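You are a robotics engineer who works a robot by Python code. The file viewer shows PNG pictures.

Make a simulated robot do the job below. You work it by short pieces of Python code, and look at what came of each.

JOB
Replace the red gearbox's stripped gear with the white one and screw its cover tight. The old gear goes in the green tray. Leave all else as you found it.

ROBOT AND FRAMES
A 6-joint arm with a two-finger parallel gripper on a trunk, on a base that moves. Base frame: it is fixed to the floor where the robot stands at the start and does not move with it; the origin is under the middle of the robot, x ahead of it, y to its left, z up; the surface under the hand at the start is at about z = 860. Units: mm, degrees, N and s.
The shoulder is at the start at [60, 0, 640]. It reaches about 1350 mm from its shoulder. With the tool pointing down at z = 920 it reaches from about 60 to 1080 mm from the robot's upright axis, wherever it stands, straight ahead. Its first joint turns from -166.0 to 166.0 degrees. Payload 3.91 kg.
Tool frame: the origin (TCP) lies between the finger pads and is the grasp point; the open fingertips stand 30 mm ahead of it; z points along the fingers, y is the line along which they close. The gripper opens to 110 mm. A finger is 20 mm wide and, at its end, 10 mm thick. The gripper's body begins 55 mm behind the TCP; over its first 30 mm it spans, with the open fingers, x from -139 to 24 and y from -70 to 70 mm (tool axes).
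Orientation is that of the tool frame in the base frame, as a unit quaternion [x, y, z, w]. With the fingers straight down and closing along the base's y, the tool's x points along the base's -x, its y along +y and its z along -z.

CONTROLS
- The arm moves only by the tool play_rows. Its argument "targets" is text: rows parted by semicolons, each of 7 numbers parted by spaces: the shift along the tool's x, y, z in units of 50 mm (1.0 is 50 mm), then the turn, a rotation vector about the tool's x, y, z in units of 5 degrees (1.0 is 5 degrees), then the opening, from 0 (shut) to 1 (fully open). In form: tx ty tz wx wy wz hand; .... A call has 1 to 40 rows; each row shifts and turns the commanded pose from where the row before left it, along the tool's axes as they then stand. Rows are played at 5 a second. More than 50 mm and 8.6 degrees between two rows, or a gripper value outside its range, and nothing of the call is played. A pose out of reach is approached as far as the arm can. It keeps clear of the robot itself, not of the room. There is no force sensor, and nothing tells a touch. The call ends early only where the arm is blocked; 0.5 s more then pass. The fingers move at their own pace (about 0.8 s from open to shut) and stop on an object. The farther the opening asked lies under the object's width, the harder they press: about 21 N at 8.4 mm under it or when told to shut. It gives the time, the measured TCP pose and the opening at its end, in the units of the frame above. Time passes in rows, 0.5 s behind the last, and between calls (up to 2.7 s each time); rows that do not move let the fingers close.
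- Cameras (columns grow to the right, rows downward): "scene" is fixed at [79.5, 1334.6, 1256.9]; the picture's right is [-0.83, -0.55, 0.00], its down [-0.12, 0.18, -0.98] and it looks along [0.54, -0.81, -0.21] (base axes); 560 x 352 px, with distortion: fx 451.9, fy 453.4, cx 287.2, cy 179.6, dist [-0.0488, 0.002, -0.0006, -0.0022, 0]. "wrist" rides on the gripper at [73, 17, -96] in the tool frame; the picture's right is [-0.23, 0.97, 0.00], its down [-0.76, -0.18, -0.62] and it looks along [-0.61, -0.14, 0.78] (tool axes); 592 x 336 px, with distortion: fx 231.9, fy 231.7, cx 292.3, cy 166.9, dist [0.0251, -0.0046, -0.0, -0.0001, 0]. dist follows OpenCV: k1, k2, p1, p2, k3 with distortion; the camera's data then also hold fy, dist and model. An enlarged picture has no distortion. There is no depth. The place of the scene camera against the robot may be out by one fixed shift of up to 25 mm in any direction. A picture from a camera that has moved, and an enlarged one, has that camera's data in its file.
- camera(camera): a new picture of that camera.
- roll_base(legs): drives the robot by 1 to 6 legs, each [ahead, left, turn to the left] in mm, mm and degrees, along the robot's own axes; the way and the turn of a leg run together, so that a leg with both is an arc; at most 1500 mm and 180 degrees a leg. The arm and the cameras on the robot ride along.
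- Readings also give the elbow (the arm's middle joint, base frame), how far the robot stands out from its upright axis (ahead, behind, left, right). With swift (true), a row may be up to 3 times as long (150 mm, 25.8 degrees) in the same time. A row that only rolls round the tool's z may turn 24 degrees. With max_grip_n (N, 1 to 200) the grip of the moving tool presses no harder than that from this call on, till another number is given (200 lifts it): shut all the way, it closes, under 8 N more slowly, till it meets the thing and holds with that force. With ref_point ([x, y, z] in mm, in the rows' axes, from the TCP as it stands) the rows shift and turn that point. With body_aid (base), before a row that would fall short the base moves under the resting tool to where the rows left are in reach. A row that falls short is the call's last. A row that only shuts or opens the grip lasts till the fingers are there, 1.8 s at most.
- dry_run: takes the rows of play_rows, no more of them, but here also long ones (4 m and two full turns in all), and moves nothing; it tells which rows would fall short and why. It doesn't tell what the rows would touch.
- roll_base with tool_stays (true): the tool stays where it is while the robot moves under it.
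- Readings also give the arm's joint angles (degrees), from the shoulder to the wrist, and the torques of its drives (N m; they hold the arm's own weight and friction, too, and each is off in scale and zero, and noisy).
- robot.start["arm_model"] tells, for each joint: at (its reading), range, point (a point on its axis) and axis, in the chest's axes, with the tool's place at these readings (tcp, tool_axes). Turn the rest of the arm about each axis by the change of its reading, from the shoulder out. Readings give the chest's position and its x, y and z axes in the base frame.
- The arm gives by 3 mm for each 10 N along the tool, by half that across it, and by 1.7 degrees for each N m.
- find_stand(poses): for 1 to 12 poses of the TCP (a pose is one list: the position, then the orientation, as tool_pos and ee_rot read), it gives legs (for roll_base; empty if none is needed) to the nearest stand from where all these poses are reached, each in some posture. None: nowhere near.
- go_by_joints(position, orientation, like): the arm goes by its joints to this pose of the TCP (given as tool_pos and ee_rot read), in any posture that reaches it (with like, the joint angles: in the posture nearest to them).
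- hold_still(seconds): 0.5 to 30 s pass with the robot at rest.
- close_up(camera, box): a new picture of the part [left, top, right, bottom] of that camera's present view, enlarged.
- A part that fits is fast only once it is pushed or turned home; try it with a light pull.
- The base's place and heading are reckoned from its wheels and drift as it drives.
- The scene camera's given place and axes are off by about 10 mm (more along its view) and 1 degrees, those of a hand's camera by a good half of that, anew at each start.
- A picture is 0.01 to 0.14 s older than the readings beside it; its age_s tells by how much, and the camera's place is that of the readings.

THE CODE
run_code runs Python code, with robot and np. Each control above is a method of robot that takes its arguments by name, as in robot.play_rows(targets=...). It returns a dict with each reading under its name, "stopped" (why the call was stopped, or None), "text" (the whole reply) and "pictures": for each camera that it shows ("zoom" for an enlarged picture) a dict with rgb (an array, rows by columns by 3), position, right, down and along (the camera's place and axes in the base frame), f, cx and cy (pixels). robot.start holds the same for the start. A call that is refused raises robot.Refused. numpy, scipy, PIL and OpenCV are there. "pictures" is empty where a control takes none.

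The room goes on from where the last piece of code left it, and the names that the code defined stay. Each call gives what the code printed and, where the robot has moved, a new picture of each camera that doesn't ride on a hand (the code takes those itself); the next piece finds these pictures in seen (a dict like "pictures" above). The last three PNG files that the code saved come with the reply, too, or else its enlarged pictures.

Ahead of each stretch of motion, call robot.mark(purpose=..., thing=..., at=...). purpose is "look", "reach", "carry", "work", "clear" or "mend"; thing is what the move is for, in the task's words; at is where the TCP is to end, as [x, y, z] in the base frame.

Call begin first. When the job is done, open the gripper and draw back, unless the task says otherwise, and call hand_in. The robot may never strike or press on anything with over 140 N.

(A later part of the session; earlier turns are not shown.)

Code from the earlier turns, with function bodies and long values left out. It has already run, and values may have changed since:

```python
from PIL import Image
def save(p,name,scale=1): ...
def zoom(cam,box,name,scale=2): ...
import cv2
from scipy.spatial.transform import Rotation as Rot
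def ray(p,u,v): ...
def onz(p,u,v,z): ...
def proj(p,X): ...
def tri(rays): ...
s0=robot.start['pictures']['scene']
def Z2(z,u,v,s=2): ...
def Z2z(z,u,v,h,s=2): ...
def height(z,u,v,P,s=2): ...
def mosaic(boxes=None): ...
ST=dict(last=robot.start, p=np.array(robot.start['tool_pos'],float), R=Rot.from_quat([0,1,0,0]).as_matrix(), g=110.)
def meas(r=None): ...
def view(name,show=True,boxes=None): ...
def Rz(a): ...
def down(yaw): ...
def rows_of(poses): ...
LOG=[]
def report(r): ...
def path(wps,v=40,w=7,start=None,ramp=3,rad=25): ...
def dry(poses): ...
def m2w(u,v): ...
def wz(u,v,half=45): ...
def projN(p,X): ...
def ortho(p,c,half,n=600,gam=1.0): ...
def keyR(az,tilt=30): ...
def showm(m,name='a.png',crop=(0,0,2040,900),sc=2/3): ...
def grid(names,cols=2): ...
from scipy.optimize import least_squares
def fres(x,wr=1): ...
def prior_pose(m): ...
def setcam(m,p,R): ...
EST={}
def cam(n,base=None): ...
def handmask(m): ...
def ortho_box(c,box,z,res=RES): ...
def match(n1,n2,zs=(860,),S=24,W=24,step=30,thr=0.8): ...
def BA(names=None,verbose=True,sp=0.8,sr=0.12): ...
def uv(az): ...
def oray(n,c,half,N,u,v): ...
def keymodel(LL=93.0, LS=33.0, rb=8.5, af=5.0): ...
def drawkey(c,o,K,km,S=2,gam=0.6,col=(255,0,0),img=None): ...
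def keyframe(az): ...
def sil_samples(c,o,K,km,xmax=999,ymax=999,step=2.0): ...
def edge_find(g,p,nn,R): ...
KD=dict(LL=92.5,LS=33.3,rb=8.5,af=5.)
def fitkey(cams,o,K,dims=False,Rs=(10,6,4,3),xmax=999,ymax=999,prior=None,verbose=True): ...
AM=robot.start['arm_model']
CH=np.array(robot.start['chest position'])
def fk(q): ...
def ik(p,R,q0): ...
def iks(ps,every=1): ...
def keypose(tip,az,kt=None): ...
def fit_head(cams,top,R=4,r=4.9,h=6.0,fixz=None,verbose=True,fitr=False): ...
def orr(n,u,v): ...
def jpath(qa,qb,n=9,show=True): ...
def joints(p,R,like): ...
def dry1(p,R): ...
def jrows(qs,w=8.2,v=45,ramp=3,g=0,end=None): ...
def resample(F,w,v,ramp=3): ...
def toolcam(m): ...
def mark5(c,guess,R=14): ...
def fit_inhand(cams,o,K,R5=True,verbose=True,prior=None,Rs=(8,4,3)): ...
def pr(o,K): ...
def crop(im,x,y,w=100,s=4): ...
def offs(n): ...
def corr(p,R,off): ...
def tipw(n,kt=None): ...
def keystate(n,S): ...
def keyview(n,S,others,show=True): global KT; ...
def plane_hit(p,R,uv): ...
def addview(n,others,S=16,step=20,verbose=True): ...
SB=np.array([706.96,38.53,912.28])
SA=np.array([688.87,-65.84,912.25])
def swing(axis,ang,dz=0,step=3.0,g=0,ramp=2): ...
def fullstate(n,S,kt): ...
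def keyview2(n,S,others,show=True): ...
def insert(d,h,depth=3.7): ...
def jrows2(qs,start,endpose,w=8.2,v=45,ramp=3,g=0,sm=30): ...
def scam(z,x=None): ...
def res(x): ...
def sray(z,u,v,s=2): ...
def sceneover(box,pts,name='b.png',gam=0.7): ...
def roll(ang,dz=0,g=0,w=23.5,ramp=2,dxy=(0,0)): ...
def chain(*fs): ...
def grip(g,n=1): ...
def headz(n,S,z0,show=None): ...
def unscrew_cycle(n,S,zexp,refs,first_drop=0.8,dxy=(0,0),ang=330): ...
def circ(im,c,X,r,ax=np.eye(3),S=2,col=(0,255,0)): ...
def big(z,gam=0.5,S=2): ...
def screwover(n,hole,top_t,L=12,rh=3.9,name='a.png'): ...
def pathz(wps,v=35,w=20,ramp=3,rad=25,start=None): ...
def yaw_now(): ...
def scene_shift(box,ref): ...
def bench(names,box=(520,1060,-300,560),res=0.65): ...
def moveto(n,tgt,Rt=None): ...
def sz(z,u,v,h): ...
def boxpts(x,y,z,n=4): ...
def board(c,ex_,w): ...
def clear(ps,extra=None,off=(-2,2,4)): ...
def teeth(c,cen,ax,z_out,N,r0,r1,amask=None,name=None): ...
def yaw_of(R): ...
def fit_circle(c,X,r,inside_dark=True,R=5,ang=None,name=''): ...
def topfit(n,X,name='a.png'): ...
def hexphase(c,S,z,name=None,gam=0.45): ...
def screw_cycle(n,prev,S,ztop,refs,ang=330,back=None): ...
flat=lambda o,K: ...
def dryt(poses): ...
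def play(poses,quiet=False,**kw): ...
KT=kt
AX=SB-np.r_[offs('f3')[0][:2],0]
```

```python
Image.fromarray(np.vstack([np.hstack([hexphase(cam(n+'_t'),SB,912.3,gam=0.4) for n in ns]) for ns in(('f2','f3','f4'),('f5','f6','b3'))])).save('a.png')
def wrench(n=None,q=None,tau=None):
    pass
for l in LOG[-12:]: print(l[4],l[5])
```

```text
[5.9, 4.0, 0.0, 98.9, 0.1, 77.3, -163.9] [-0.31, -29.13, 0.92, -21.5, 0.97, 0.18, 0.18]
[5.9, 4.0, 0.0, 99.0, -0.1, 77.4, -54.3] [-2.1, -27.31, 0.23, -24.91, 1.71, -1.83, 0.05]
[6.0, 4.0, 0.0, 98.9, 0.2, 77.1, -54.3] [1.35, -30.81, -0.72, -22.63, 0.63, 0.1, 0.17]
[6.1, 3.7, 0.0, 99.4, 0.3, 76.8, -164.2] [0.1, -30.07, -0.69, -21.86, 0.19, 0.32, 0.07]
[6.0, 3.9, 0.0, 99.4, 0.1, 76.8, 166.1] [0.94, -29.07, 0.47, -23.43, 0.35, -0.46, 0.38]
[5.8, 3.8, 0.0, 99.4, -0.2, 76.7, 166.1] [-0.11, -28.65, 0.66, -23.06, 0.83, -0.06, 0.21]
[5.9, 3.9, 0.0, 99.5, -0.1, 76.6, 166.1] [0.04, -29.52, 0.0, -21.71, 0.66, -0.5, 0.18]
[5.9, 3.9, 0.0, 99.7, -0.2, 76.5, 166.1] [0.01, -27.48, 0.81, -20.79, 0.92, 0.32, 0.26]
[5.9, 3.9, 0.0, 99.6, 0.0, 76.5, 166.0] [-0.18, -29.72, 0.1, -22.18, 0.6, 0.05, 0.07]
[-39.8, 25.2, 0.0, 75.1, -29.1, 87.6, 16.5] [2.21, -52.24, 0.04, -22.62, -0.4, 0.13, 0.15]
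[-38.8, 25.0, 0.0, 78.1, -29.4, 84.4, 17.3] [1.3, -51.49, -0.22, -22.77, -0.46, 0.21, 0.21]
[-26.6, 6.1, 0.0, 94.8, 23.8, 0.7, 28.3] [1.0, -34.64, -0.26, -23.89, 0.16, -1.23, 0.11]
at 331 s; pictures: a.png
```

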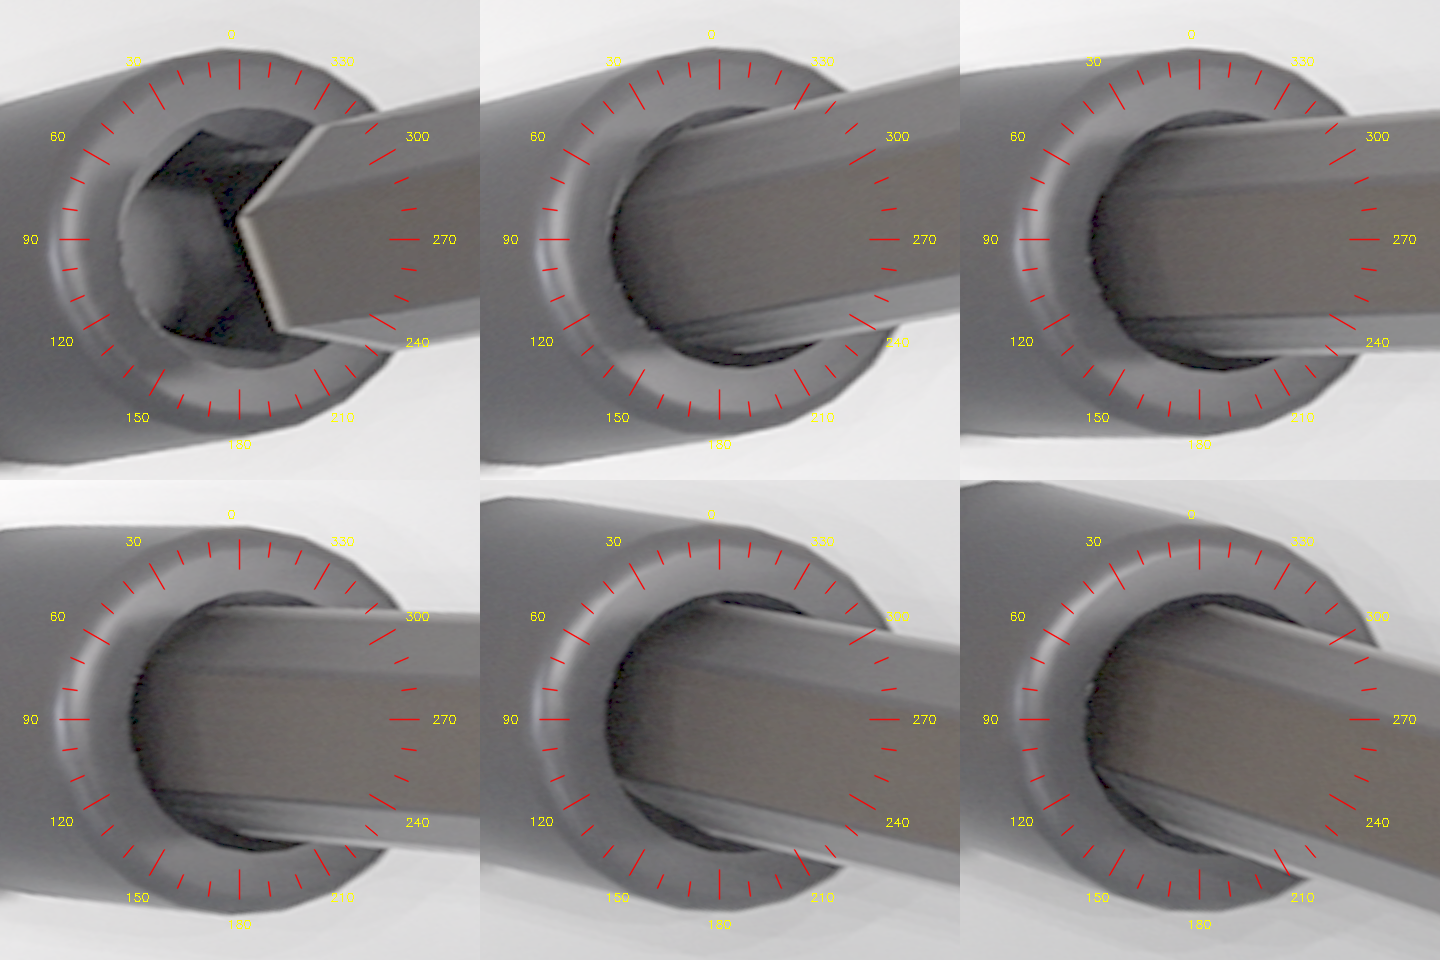

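```python
IDX=[0,1,3,4,5,6]
def frames(q):
    T=np.eye(4); out=[]
    for i in range(7):
        if i==2: continue
        pt=np.array(AM['point'][i]); ax=np.array(AM['axis'][i]); ax=ax/np.linalg.norm(ax)
        P=T[:3,:3]@pt+T[:3,3]+CH; A=T[:3,:3]@ax
        Rr=Rot.from_rotvec(np.radians(q[i]-AM['at'][i])*ax).as_matrix(); M=np.eye(4); M[:3,:3]=Rr; M[:3,3]=pt-Rr@pt; T=T@M
        out.append((P/1000,A,T[:3,:3].copy()))
    return out
def greg(q):
    F=frames(q); Y=np.zeros((6,26)); g=np.array([0,0,9.81])
    for j in range(6):
        for k in range(max(j,1),6):
            Y[j,4*(k-1)]=F[j][1]@np.cross(F[k][0]-F[j][0],g)
            for a in range(3): Y[j,4*(k-1)+1+a]=F[j][1]@np.cross(F[k][2][:,a],g)
        Y[j,20+j]=1
    return Y
SG=np.array([0.7,1.0,0.8,0.18,0.25,0.1])
Ys=np.vstack([greg(l[4])/SG[:,None] for l in LOG]); ts=np.concatenate([np.array(l[5])[IDX]/SG for l in LOG])
GP=least_squares(lambda x:np.r_[Ys@x-ts,x*0.01],np.zeros(26),loss='soft_l1').x
print('resid',np.median(abs((Ys@GP-ts).reshape(-1,6)),0)*1.48*SG)
def force(S,q=None,tau=None):
    q=q or ST['last']['joint angles']; tau=np.array(tau or ST['last']['joint torques'])[IDX]; d=tau-greg(q)@GP; F=frames(q)
    J=np.array([np.r_[np.cross(A,np.array(S)/1000-P),A] for P,A,_ in F]); pri=np.diag([1/20,1/20,1/8,1/0.2,1/0.2,1/0.8])
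    w=np.linalg.lstsq(np.vstack([J/SG[:,None],pri]),np.r_[d/SG,np.zeros(6)],rcond=None)[0]
    R=fk(q)[1]; a=-R[:,0]; f=np.cross([0,0,1],a)
    print('  dtau',d,'force by hand along a/f/z',np.array([w[:3]@a,w[:3]@f,w[2]]).round(1),'moment',w[3:])
force(SB)
play(swing(AX,-5,step=2))
kt=keyview2('f7',SB,['f6','b2','b3']); force(SB)
Image.fromarray(np.hstack([hexphase(cam(n+'_t'),SB,912.3,gam=0.4) for n in('f6','f7')])).save('a.png')
```

```text
resid [0.83 0.9  0.88 0.2  0.17 0.08]
  dtau [-2.83  2.71  1.63  1.31  0.49 -0.09] force by hand along a/f/z [ 0.5 -4.8 -3.7] moment [-0.03 -0.08 -0.43]
t 332.3 pos [647.9  66.6 953.6] dev [-1.56 -0.32  2.04] drot [-0.35  0.11 -0.03] grip 4.1 stop None
   q [-21.8, 8.5, 0.0, 103.9, 128.9, -103.0, 34.9] tau [-0.77, -31.81, -0.22, -20.28, 0.18, -0.3, 0.29]
f7 n 940 med 0.07 est-cmd [-2.63 -0.07  0.48] [-0.42  0.1   0.05]
  n 137 med 0.13 bias 0.6
  inhand [63.44  0.3  21.66] [-0.04  1.2  -0.06] tip [ 63.84 -28.59  37.72]
  key az 172.7 cmd az 171.5 tip-screw [ 0.08 -0.07 -3.65] short tilt [ 0.4 -0.5]
  offset along a/f/z [2.59 0.45 0.48]
  dtau [-1.67  1.64  0.49  0.83  0.18  0.18] force by hand along a/f/z [-0.  -3.4 -1.8] moment [-0.03 -0.08 -0.63]
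at 332 s; pictures: scene, b.png, a.png
```

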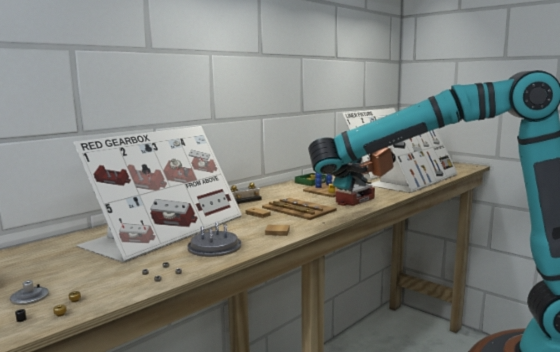

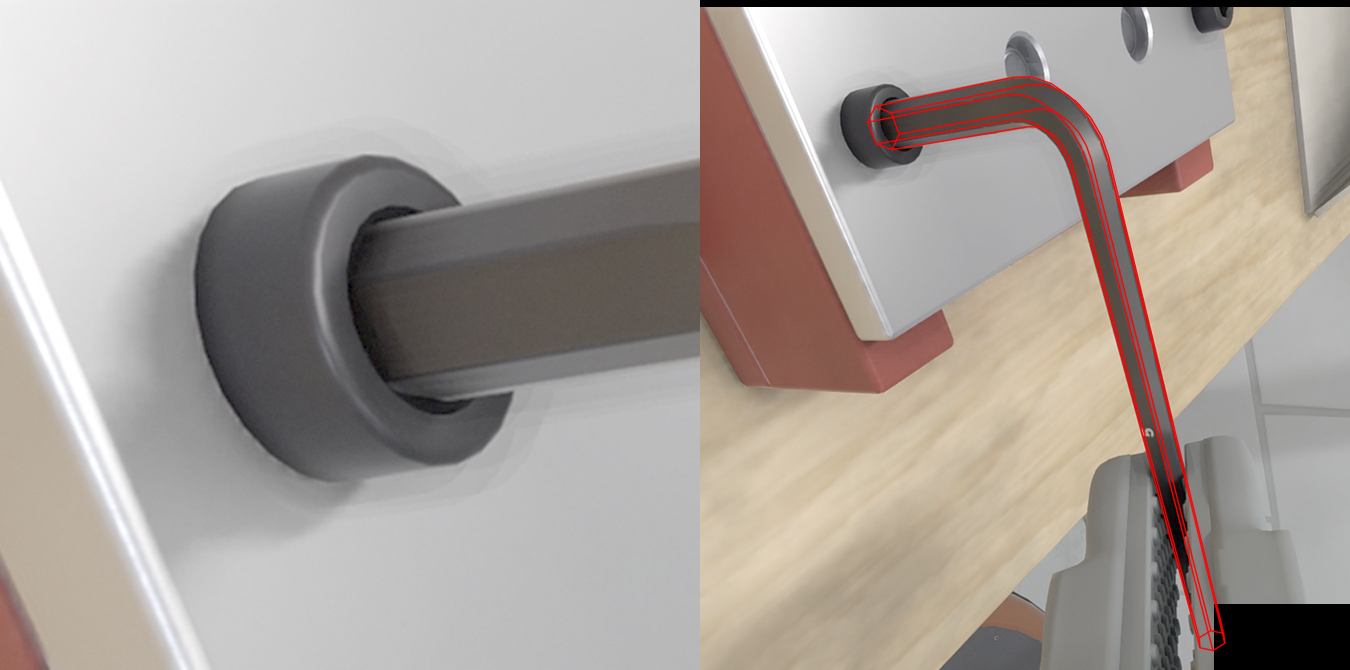

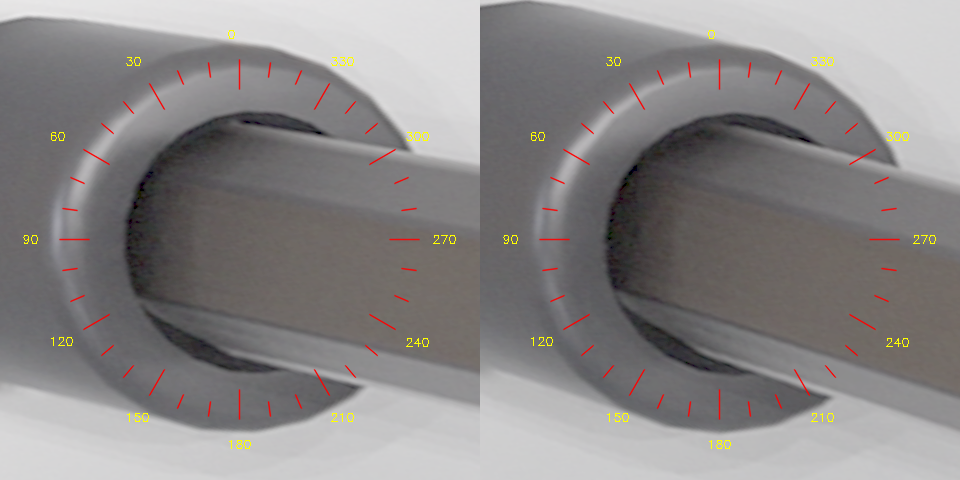

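```python
def facets(n,S,z=None):
    c=cam(n); g=cv2.cvtColor(c['rgb'],cv2.COLOR_RGB2GRAY).astype(float); vd=S-c['position']; a0=np.degrees(np.arctan2(vd[1],vd[0])); res_=[]
    # lower outline of the head (near side), on the cover
    th=a0+180+np.arange(-80,80.1,1.0); rs=[]; ts=[]; zb=S[2]-5.85
    for a in th:
        e=uv(a); X=np.array([S[0],S[1],zb])+4.9*e; q=projN(c,X); d=projN(c,X+0.1*e)-q; f=edge_find(g,q,d/np.linalg.norm(d),6)
        if f is not None:
            P=onz(c,f[0],f[1],zb)-S; rs.append(np.hypot(P[0],P[1])); ts.append(np.arctan2(P[1],P[0]))
    rs=np.array(rs); ts=np.array(ts)
    A=np.column_stack([np.ones_like(ts)]+[f(k*ts) for k in(1,2,3,4,24) for f in(np.cos,np.sin)]); x=np.linalg.lstsq(A,rs,rcond=None)[0]
    return round(float(np.degrees(np.arctan2(x[-1],x[-2]))/24%15),1),round(float(np.hypot(x[-1],x[-2])),4)
for n in('f2','f3','f4','f5','f6','f7'): print(n,facets(n+'_t',SB))
play(swing(AX,-7,step=2))
kt=keyview2('f8',SB,['f7','b2','b3']); force(SB); print(facets('f8_t',SB))
```

```text
f2 (6.9, 0.0132)
f3 (9.7, 0.0016)
f4 (0.8, 0.018)
f5 (11.9, 0.0156)
f6 (4.0, 0.0159)
f7 (14.7, 0.0135)
t 333.7 pos [650.3  73.1 953.5] dev [-3.13 -0.91  1.94] drot [-0.25  0.1  -0.11] grip 4.1 stop None
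   q [-21.2, 10.8, 0.0, 100.9, 132.4, -107.9, 38.4] tau [-1.7, -34.27, 0.62, -20.7, 0.01, 0.05, 0.22]
f8 n 845 med 0.08 est-cmd [-2.73 -0.39  0.59] [-0.28  0.13 -0.06]
  n 137 med 0.18 bias 0.43
  inhand [63.49  0.15 20.87] [-0.68  1.29 -0.24] tip [ 63.83 -28.55  37.25]
  key az 165.7 cmd az 164.5 tip-screw [ 0.08 -0.06 -3.33] short tilt [ 0.1 -1. ]
  offset along a/f/z [2.52 1.1  0.59]
  dtau [-2.59  1.54  0.04  0.58  0.58  0.11] force by hand along a/f/z [-0.4 -4.6 -1.3] moment [-0.06 -0.1  -0.4 ]
(8.3, 0.016)
at 334 s; pictures: scene, b.png
```

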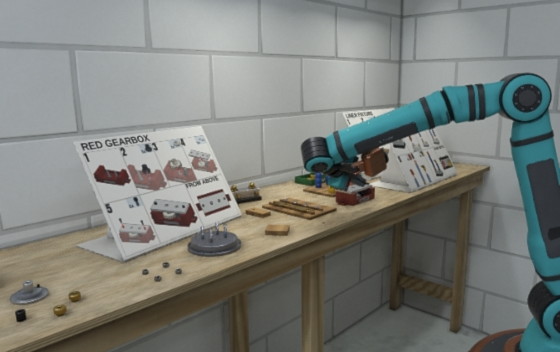

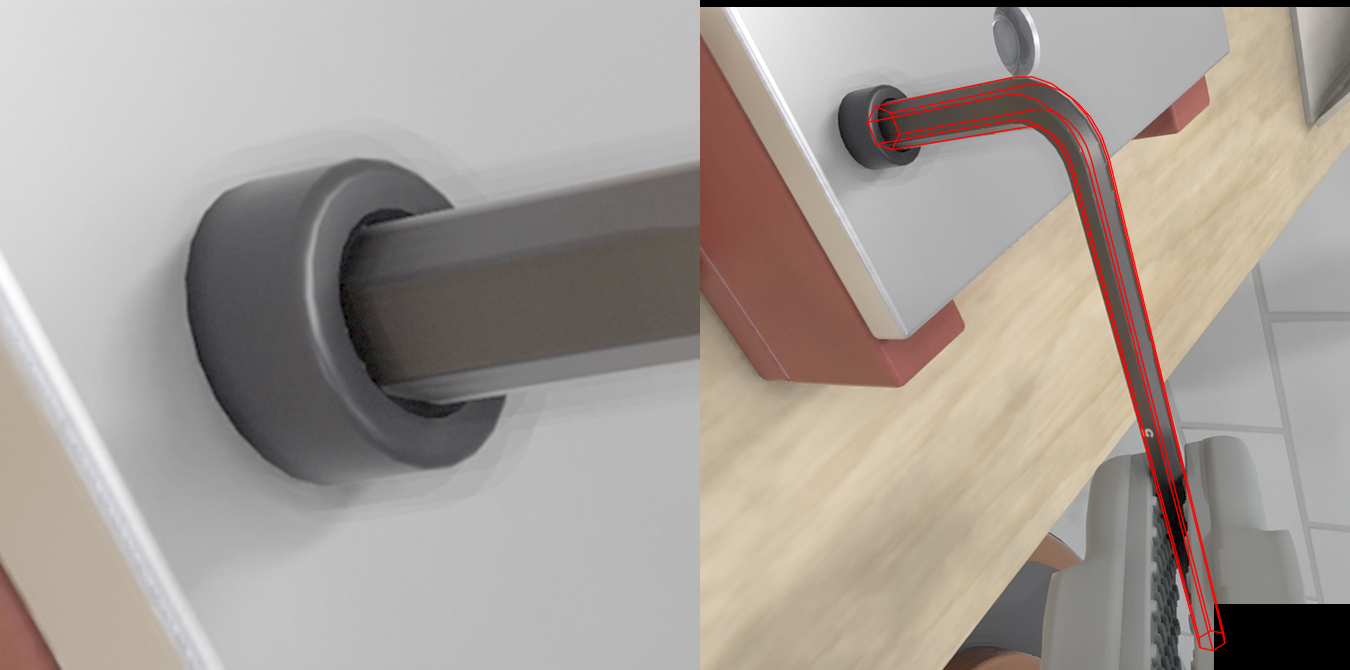

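```python
for l in LOG:
    if abs(l[4][4]-122.2)<0.06 or abs(l[4][4]-122.7)<0.06 or abs(l[4][4]-113.9)<0.06: print(l[4]); force(SB if l[4][0]<-15 else SA,l[4],l[5])
ps=chain(lambda:swing(AX,7,step=3.5),lambda:[(ST['p']+[0,0,z],ST['R'].copy(),0) for z in(2,5,7.5)])
p1,R1,_=ps[-1]
off=(np.array([-2.7,0.6,0.9]),np.eye(3))
KT2=dict(o=kt['o']+[0,0,0.6],K=kt['K'])
pN,RN=corr(*keypose(SB+[0,0,3.2],-126.5,KT2),off)
keep=dict(ST); ST['p'],ST['R']=p1,R1; sw=swing(AX,62,step=7.5); ST.update(keep)
dp=pN-sw[-1][0]; dr=Rot.from_matrix(RN@sw[-1][1].T).as_rotvec(); print(dp,np.degrees(dr))
sw=[(p_+dp*(i+1)/len(sw),Rot.from_rotvec(dr*(i+1)/len(sw)).as_matrix()@R_,0) for i,(p_,R_,g) in enumerate(sw)]
robot.mark(purpose='work',thing='reset the hex key one flat back on the left cover screw',at=list(pN))
play(ps+sw)
KT0=KT; KT=KT2
kt=keyview('f9',SB,['b5','b6','f1','c1']); keystate('f9',SB)
S2=fit_head([cam('f9_t')],SB,r=4.86,fixz=SB[2]); print(tipw('f9',kt)[0]-S2,tipw('f9',kt)[1]); print(facets('f9_t',SB))
Image.fromarray(hexphase(cam('f9_t'),S2,912.25,gam=0.4)).save('a.png')
```

```text
[-22.4, 3.4, 0.0, 109.9, 122.7, -91.4, 28.3]
  dtau [ 0.01  1.23  1.12  0.29  0.38 -0.1 ] force by hand along a/f/z [-0.7  0.2 -2.1] moment [ 0.01 -0.03  0.07]
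[-20.1, -4.4, 0.0, 118.4, 113.9, -70.1, 17.4]
  dtau [ 0.41  1.83  1.1   0.48  0.12 -0.17] force by hand along a/f/z [-0.3  0.6 -2.6] moment [ 0.04  0.05 -0.  ]
[-13.3, 1.2, 0.0, 112.2, 122.2, -89.8, 27.0]
  dtau [-0.83 -0.23 -1.21 -0.2   0.48 -0.08] force by hand along a/f/z [-1.2 -1.2  1. ] moment [0.04 0.04 0.17]
[ 0.37  0.48 -0.27] [ 0.04  0.75 -1.28]
t 337.5 pos [654.1   0.7 959.5] dev [-2.03  1.52  0.71] drot [ 0.04 -0.04 -0.25] grip 4.1 stop None
   q [-13.7, -10.1, 0.0, 122.8, 110.0, -46.7, 3.8] tau [0.88, -14.94, 0.59, -21.74, -0.63, -0.13, 0.11]
f9 n 552 med 0.07 est-cmd [-2.81  0.63  0.56] [ 0.1  -0.07 -0.22]
  n 159 med 0.25 bias 0.4
  inhand [63.41  0.33 22.35] [-0.52 -0.7   0.28] tip [ 63.69 -28.22  38.99]
tip-screw [ 0.1  -0.1   2.99] az -126.7 short dir(deg) [0.07 0.1 ]
head [706.91  38.47 912.28] r 4.86 n 50 med 0.15
[ 0.97 -0.86  2.71] [[-0.61  0.01  0.79]
 [-0.79 -0.01 -0.61]
 [-0.   -1.    0.01]]
(8.6, 0.0145)
at 338 s; pictures: scene, b.png, a.png
```

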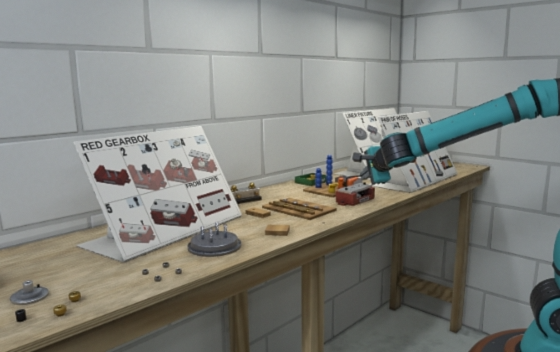

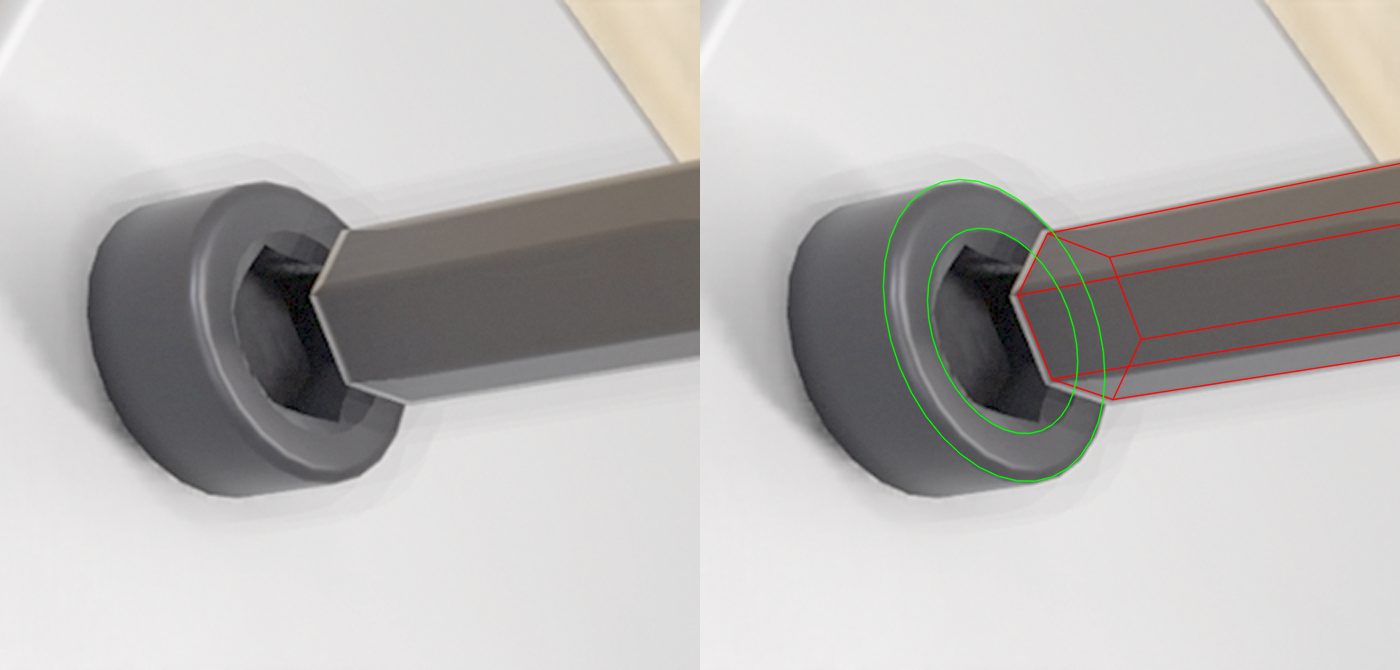

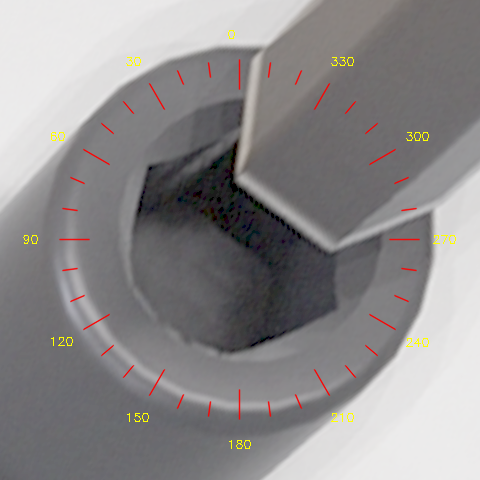

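```python
def scenekey(n,kt,S,box):
    z=robot.close_up(camera='scene',box=box)['pictures']['zoom']; c=scam(z); p,R=EST[n]
    im=big(z,0.6); raw=im.copy(); im=drawkey(c,p+R@kt['o'],R@kt['K'],keymodel(**KD),img=im); circ(im,c,S-[0,0,0.35],4.86); circ(im,c,S-[0,0,5.8],4.86)
    u,v=(projN(c,S+[0,0,8])+.5)*2; u=int(np.clip(u,300,820))
    Image.fromarray(np.hstack([raw[:,u-300:u+300],im[:,u-300:u+300]])).save('a.png')
    return c
u,v=proj(s0,SB); cs=scenekey('f9',kt,SB,[336,176,360,191])
```

```text
at 338 s; pictures: a.png
```

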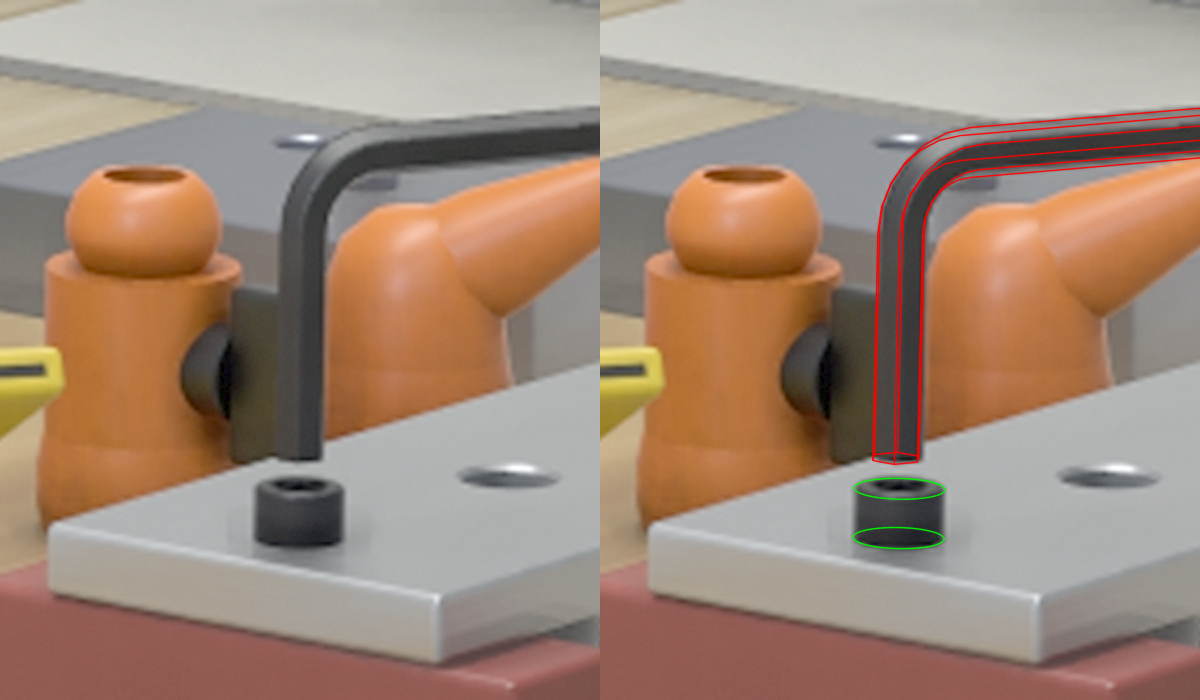

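```python
KT=dict(o=kt['o']+[0,0.05,-0.25],K=kt['K'])
robot.mark(purpose='work',thing='tighten the left cover screw with the hex key',at=list(ST['p']))
play(insert([-0.75,0.75],2.9,depth=4.0))
kt=keyview2('f10',SB,['f9','b5','b6']); force(SB)
seated=tipw('f10',kt)[0][2]-SB[2]; print(seated)
```

```text
t 339.3 pos [653.4   0.3 952.6] dev [-1.98  0.37  0.71] drot [ 0.11 -0.18 -0.29] grip 4.1 stop None
   q [-13.8, -9.9, 0.0, 123.4, 109.3, -46.4, 4.8] tau [1.48, -14.27, -0.5, -20.48, -0.46, 0.13, -0.05]
f10 n 525 med 0.08 est-cmd [-2.38  0.06  0.9 ] [ 0.2   0.04 -0.22]
  n 137 med 0.09 bias 0.7
  inhand [63.41  0.27 22.87] [2.54 0.47 0.01] tip [ 63.83 -28.99  38.23]
  key az -127.1 cmd az -127.2 tip-screw [-0.22  0.08 -4.17] short tilt [-1.6  1.5]
  offset along a/f/z [ 1.39 -1.93  0.9 ]
  dtau [ 0.73  1.1   1.51  0.29  0.06 -0.16] force by hand along a/f/z [ 0.6  0.5 -2.2] moment [0.09 0.01 0.16]
-4.172338102339836
at 339 s; pictures: scene, b.png
```

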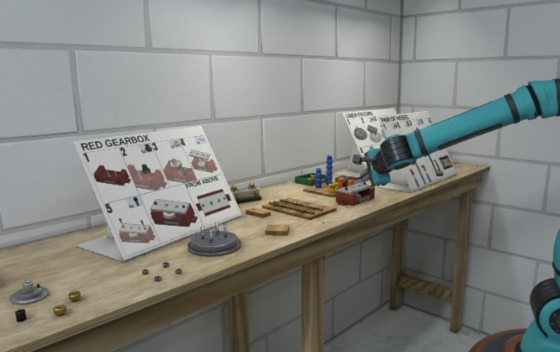

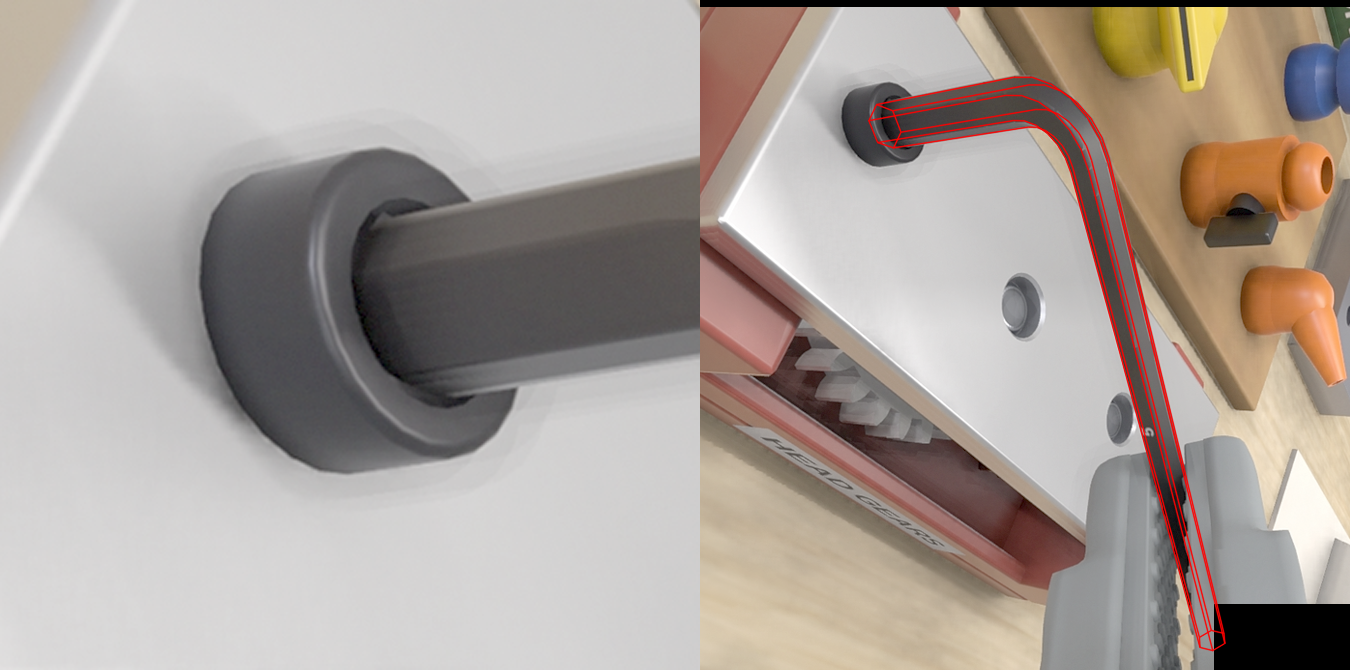

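```python
AX=SB-np.r_[offs('f10')[0][:2],0]
play(swing(AX,-20,dz=-0.4,step=2.5))
kt=keyview2('f11',SB,['f10','b5','f3']); force(SB); print(facets('f10_t',SB),facets('f11_t',SB))
```

```text
t 341.7 pos [644.2  20.2 953.1] dev [-1.25 -0.5   1.61] drot [-0.34 -0.1   0.08] grip 4.1 stop None
   q [-19.5, -4.8, 0.0, 118.6, 113.5, -68.2, 15.3] tau [-1.39, -17.83, 0.21, -17.77, 0.69, -0.21, 0.03]
f11 n 560 med 0.08 est-cmd [-1.86 -0.93  0.93] [-0.32 -0.06  0.03]
  n 136 med 0.16 bias 0.89
  inhand [63.38 -0.02 21.57] [ 2.25  2.11 -0.23] tip [ 64.13 -29.2   37.06]
  key az -145.3 cmd az -147.2 tip-screw [-0.06  0.15 -4.28] short tilt [-0.3  1.6]
  offset along a/f/z [ 2.07 -0.22  0.93]
  dtau [-2.23  2.32  3.68  1.56 -0.07 -0.08] force by hand along a/f/z [ 0.7 -5.2 -4.6] moment [ 0.02 -0.06 -0.61]
(7.9, 0.0164) (10.8, 0.023)
at 342 s; pictures: scene, b.png
```

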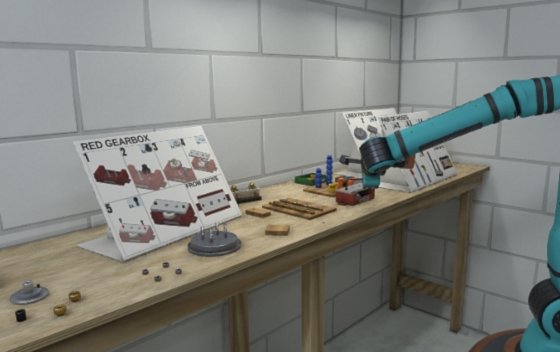

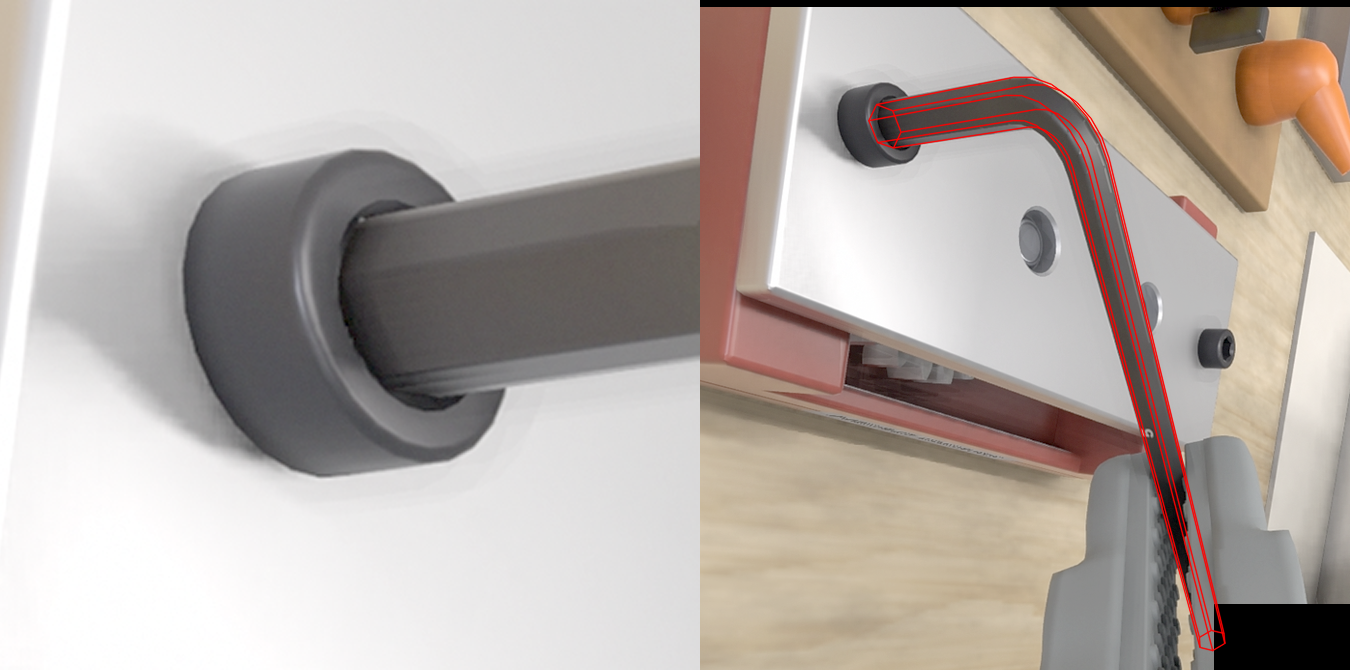

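```python
play(swing(AX,-12,dz=-0.1,step=2.5))
kt=keyview2('f12',SB,['f11','b5','f3']); force(SB); print(facets('f12_t',SB))
```

```text
t 343.5 pos [642.3  32.9 952.6] dev [-0.85 -1.47  1.21] drot [-0.55 -0.08 -0.05] grip 4.1 stop None
   q [-21.3, -1.0, 0.0, 114.8, 117.4, -79.6, 21.0] tau [-2.34, -21.69, 0.52, -18.12, 0.89, -0.54, 0.29]
f12 n 695 med 0.07 est-cmd [-1.9  -1.64  1.03] [-0.5  -0.1   0.03]
  n 137 med 0.12 bias 0.98
  inhand [63.37 -0.35 20.81] [ 2.26  3.   -0.59] tip [ 64.19 -29.54  36.29]
  key az -156.3 cmd az -159.2 tip-screw [-0.01  0.22 -4.11] short tilt [0.3 1.5]
  offset along a/f/z [2.36 0.85 1.03]
  dtau [-3.21  2.17  3.05  1.75 -0.3   0.18] force by hand along a/f/z [ 1.2 -6.6 -3.7] moment [-0.04 -0.13 -1.04]
(13.6, 0.0111)
at 343 s; pictures: scene, b.png
```

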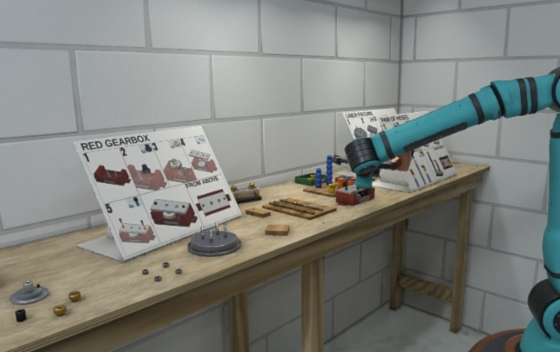

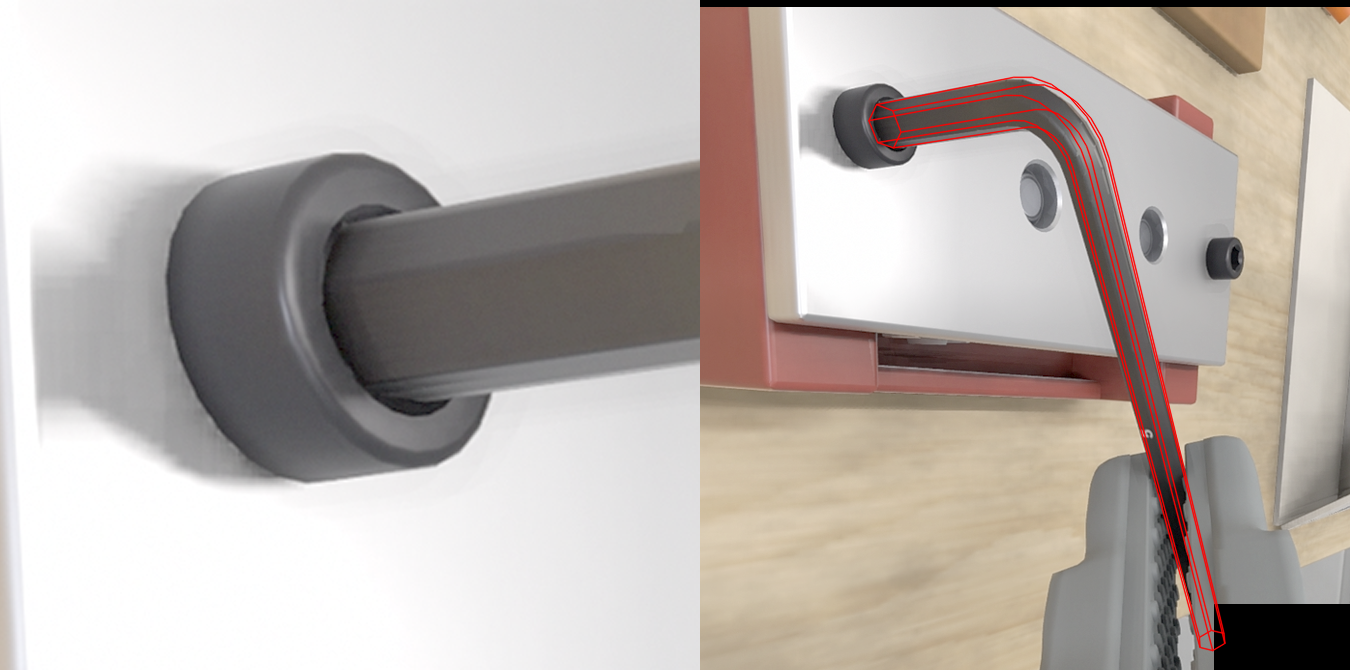

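```python
def gripz(kt): return (kt['o']+kt['K'][:,0]*(kt['o'][0]/-kt['K'][0,0]))
print(gripz(KT0),gripz(kt))
play(swing(AX,-14,dz=-0.1,step=2.5))
kt=keyview2('f13',SB,['f12','f5','b4']); force(SB); print(facets('f13_t',SB),gripz(kt))
```

```text
[ 0.    0.1  23.03] [ 0.   -0.02 24.78]
t 345.3 pos [643.   48.3 952.7] dev [-1.13 -2.21  1.41] drot [-0.33  0.26  0.16] grip 4.1 stop None
   q [-22.0, 3.6, 0.0, 109.6, 123.0, -91.5, 27.0] tau [-4.76, -24.66, 0.2, -18.07, 1.58, -0.02, 0.28]
f13 n 753 med 0.09 est-cmd [-2.24 -2.32  1.11] [-0.38  0.29  0.17]
  n 138 med 0.07 bias 0.99
  inhand [63.43 -0.41 20.29] [ 1.86  3.31 -0.73] tip [ 64.27 -29.49  35.97]
  key az -169.9 cmd az -173.2 tip-screw [ 0.01  0.11 -4.25] short tilt [0.4 1.1]
  offset along a/f/z [2.5  2.04 1.11]
  dtau [-5.65  3.82  2.87  2.36  0.34  0.17] force by hand along a/f/z [ 0.8 -9.9 -5.1] moment [-0.09 -0.19 -1.23]
(2.7, 0.0075) [ 0.    0.08 24.61]
at 345 s; pictures: scene, b.png
```

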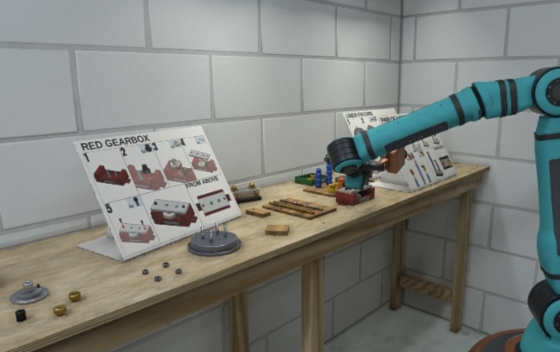

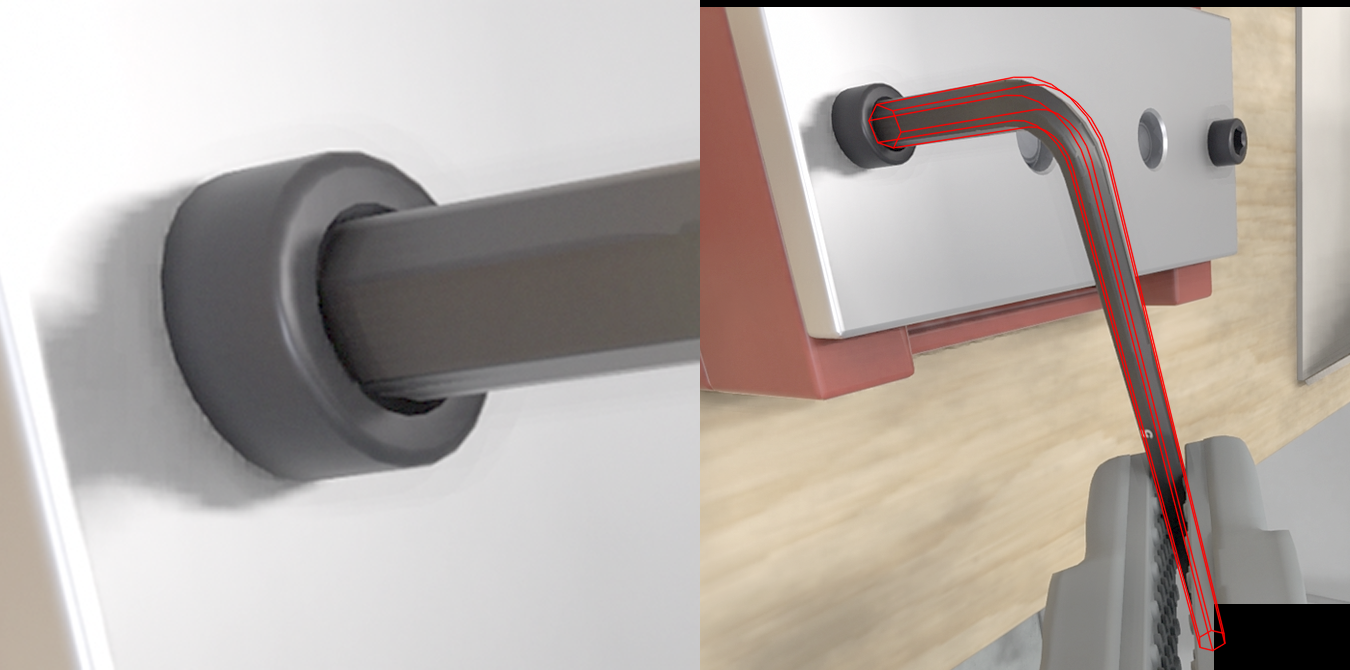

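```python
ps=chain(lambda:swing(AX,9,step=3),lambda:[(ST['p']+[0,0,z],ST['R'].copy(),0) for z in(2,5,9)])
p1,R1,_=ps[-1]
off=(np.array([-3.0,0.3,1.2]),np.eye(3))
pN,RN=corr(*keypose(SA+[0,0,4.5],-118.5,KT),off)
robot.mark(purpose='carry',thing='hex key to the right cover screw',at=list(pN))
rest=path([(p1+[0,0,14],R1,0),(pN+[0,0,14],RN,0),(pN,RN,0)],v=20,w=7,start=ps[-1],ramp=2,rad=12)
print([(p_+R_@(KT['o']+33*KT['K'][:,1])).round(0).tolist() for p_,R_,g in rest]); clear(ps+rest,off=off[0]); t=dryt(ps+rest); print(t); assert t.startswith('every')
play(ps+rest)
kt=keyview('j1',SA,['b6','f9','f10','d1','r4','a3']); keystate('j1',SA)
S2=fit_head([cam('j1_t')],SA,r=4.86,fixz=SA[2]); print(tipw('j1',kt)[0]-S2,tipw('j1',kt)[1]); print(facets('j1_t',SA))
Image.fromarray(hexphase(cam('j1_t'),S2,912.25,gam=0.4)).save('c.png')
cs=scenekey('j1',kt,SA,[352,171,376,186])
```

```text
[[709.0, 38.0, 925.0], [709.0, 29.0, 930.0], [709.0, 18.0, 930.0], [708.0, 6.0, 930.0], [706.0, -6.0, 930.0], [704.0, -18.0, 930.0], [702.0, -31.0, 930.0], [698.0, -43.0, 930.0], [695.0, -56.0, 930.0], [692.0, -66.0, 925.0], [692.0, -66.0, 916.0]]
clearance {'hoses': (83, 17), 'liner': (248, 17), 'red': (284, 0), 'tall': (174, 16), 'short': (193, 17), 'back': (374, 0), 'right': (693, 16)}
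every row is in reach
t 349.4 pos [ 642.2 -111.6  960.9] dev [-2.19  0.66  0.96] drot [ 0.07  0.11 -0.45] grip 4.1 stop None
   q [3.3, -14.0, 0.0, 125.8, 115.3, -25.0, -14.2] tau [1.28, -10.93, -0.23, -23.3, -0.26, 0.52, 0.19]
j1 n 589 med 0.07 est-cmd [-3.15 -0.09  0.36] [-0.05  0.22 -0.35]
  n 162 med 0.27 bias 0.61
  inhand [63.52  0.28 21.8 ] [-0.43  1.29 -0.06] tip [ 64.15 -28.14  38.65]
tip-screw [-0.03 -0.73  3.44] az -118.9 short dir(deg) [-0.22 -0.05]
head [688.77 -65.89 912.25] r 4.86 n 50 med 0.19
[ 0.24 -0.25  3.5 ] [[-0.46  0.01  0.89]
 [-0.89  0.   -0.46]
 [-0.01 -1.    0.  ]]
(3.0, 0.0158)
at 349 s; pictures: scene, b.png, c.png, a.png
```

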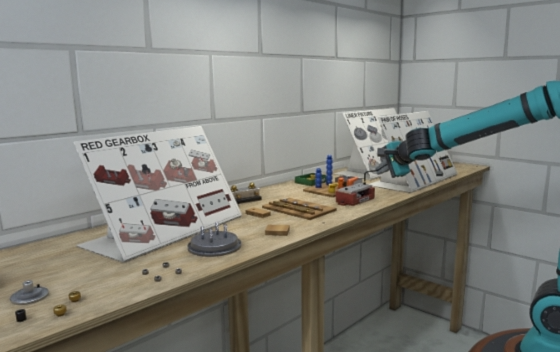

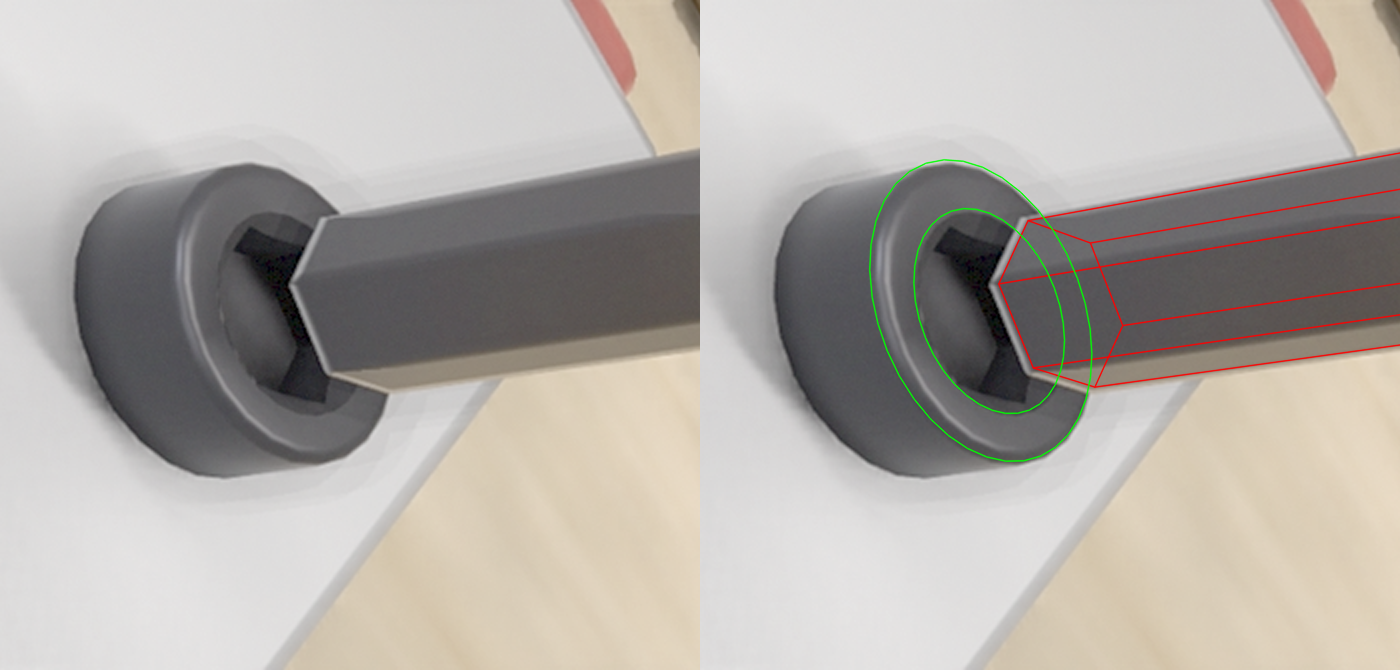

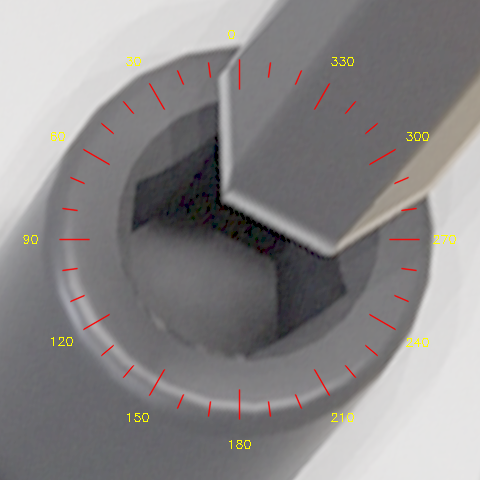

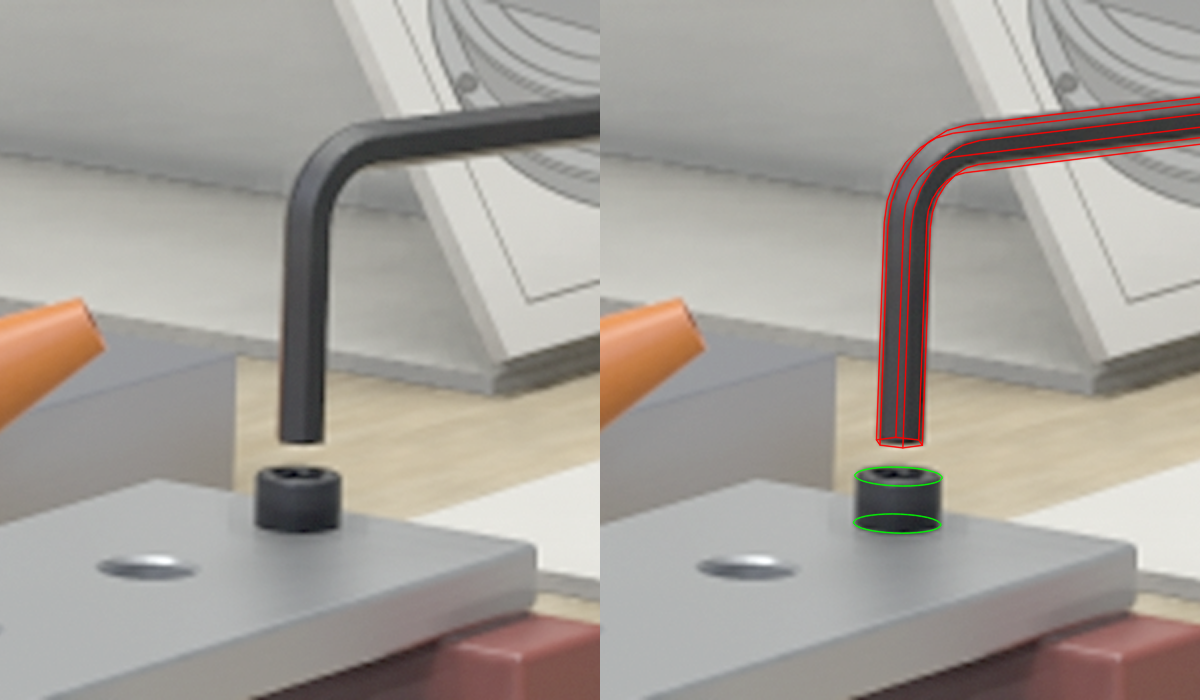

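```python
KT=dict(o=kt['o']+[0,0.05,-0.25],K=kt['K'])
robot.mark(purpose='work',thing='hex key into the right cover screw',at=list(ST['p']+[0,0,-7.7]))
play(insert([-0.05,0.15],3.75,depth=3.9))
kt=keyview2('j2',SA,['j1','b6','f9']); force(SA); print(gripz(kt),facets('j2_t',SA))
```

```text
t 352.0 pos [ 640.7 -111.8  952.5] dev [-3.65  0.31  0.21] drot [ 0.02  0.17 -0.01] grip 4.1 stop None
   q [3.4, -13.8, 0.0, 126.6, 113.5, -24.3, -12.3] tau [0.8, -11.61, 0.73, -21.44, -0.3, 0.28, 0.09]
j2 n 481 med 0.07 est-cmd [-3.11 -0.43  0.28] [ 0.03  0.08 -0.09]
  n 135 med 0.18 bias 0.78
  inhand [63.53  0.45 22.13] [0.99 0.22 0.17] tip [ 64.3  -28.26  38.49]
  key az -117.4 cmd az -117.3 tip-screw [-0.08  0.04 -4.06] short tilt [-0.2  1.1]
  offset along a/f/z [ 1.8  -2.56  0.28]
  dtau [ 0.23  0.21  1.02  0.14 -0.13 -0.02] force by hand along a/f/z [ 0.4 -1.  -0.9] moment [ 0.05 -0.01 -0.07]
[ 0.    0.06 24.45] (3.3, 0.0167)
at 352 s; pictures: scene, b.png
```

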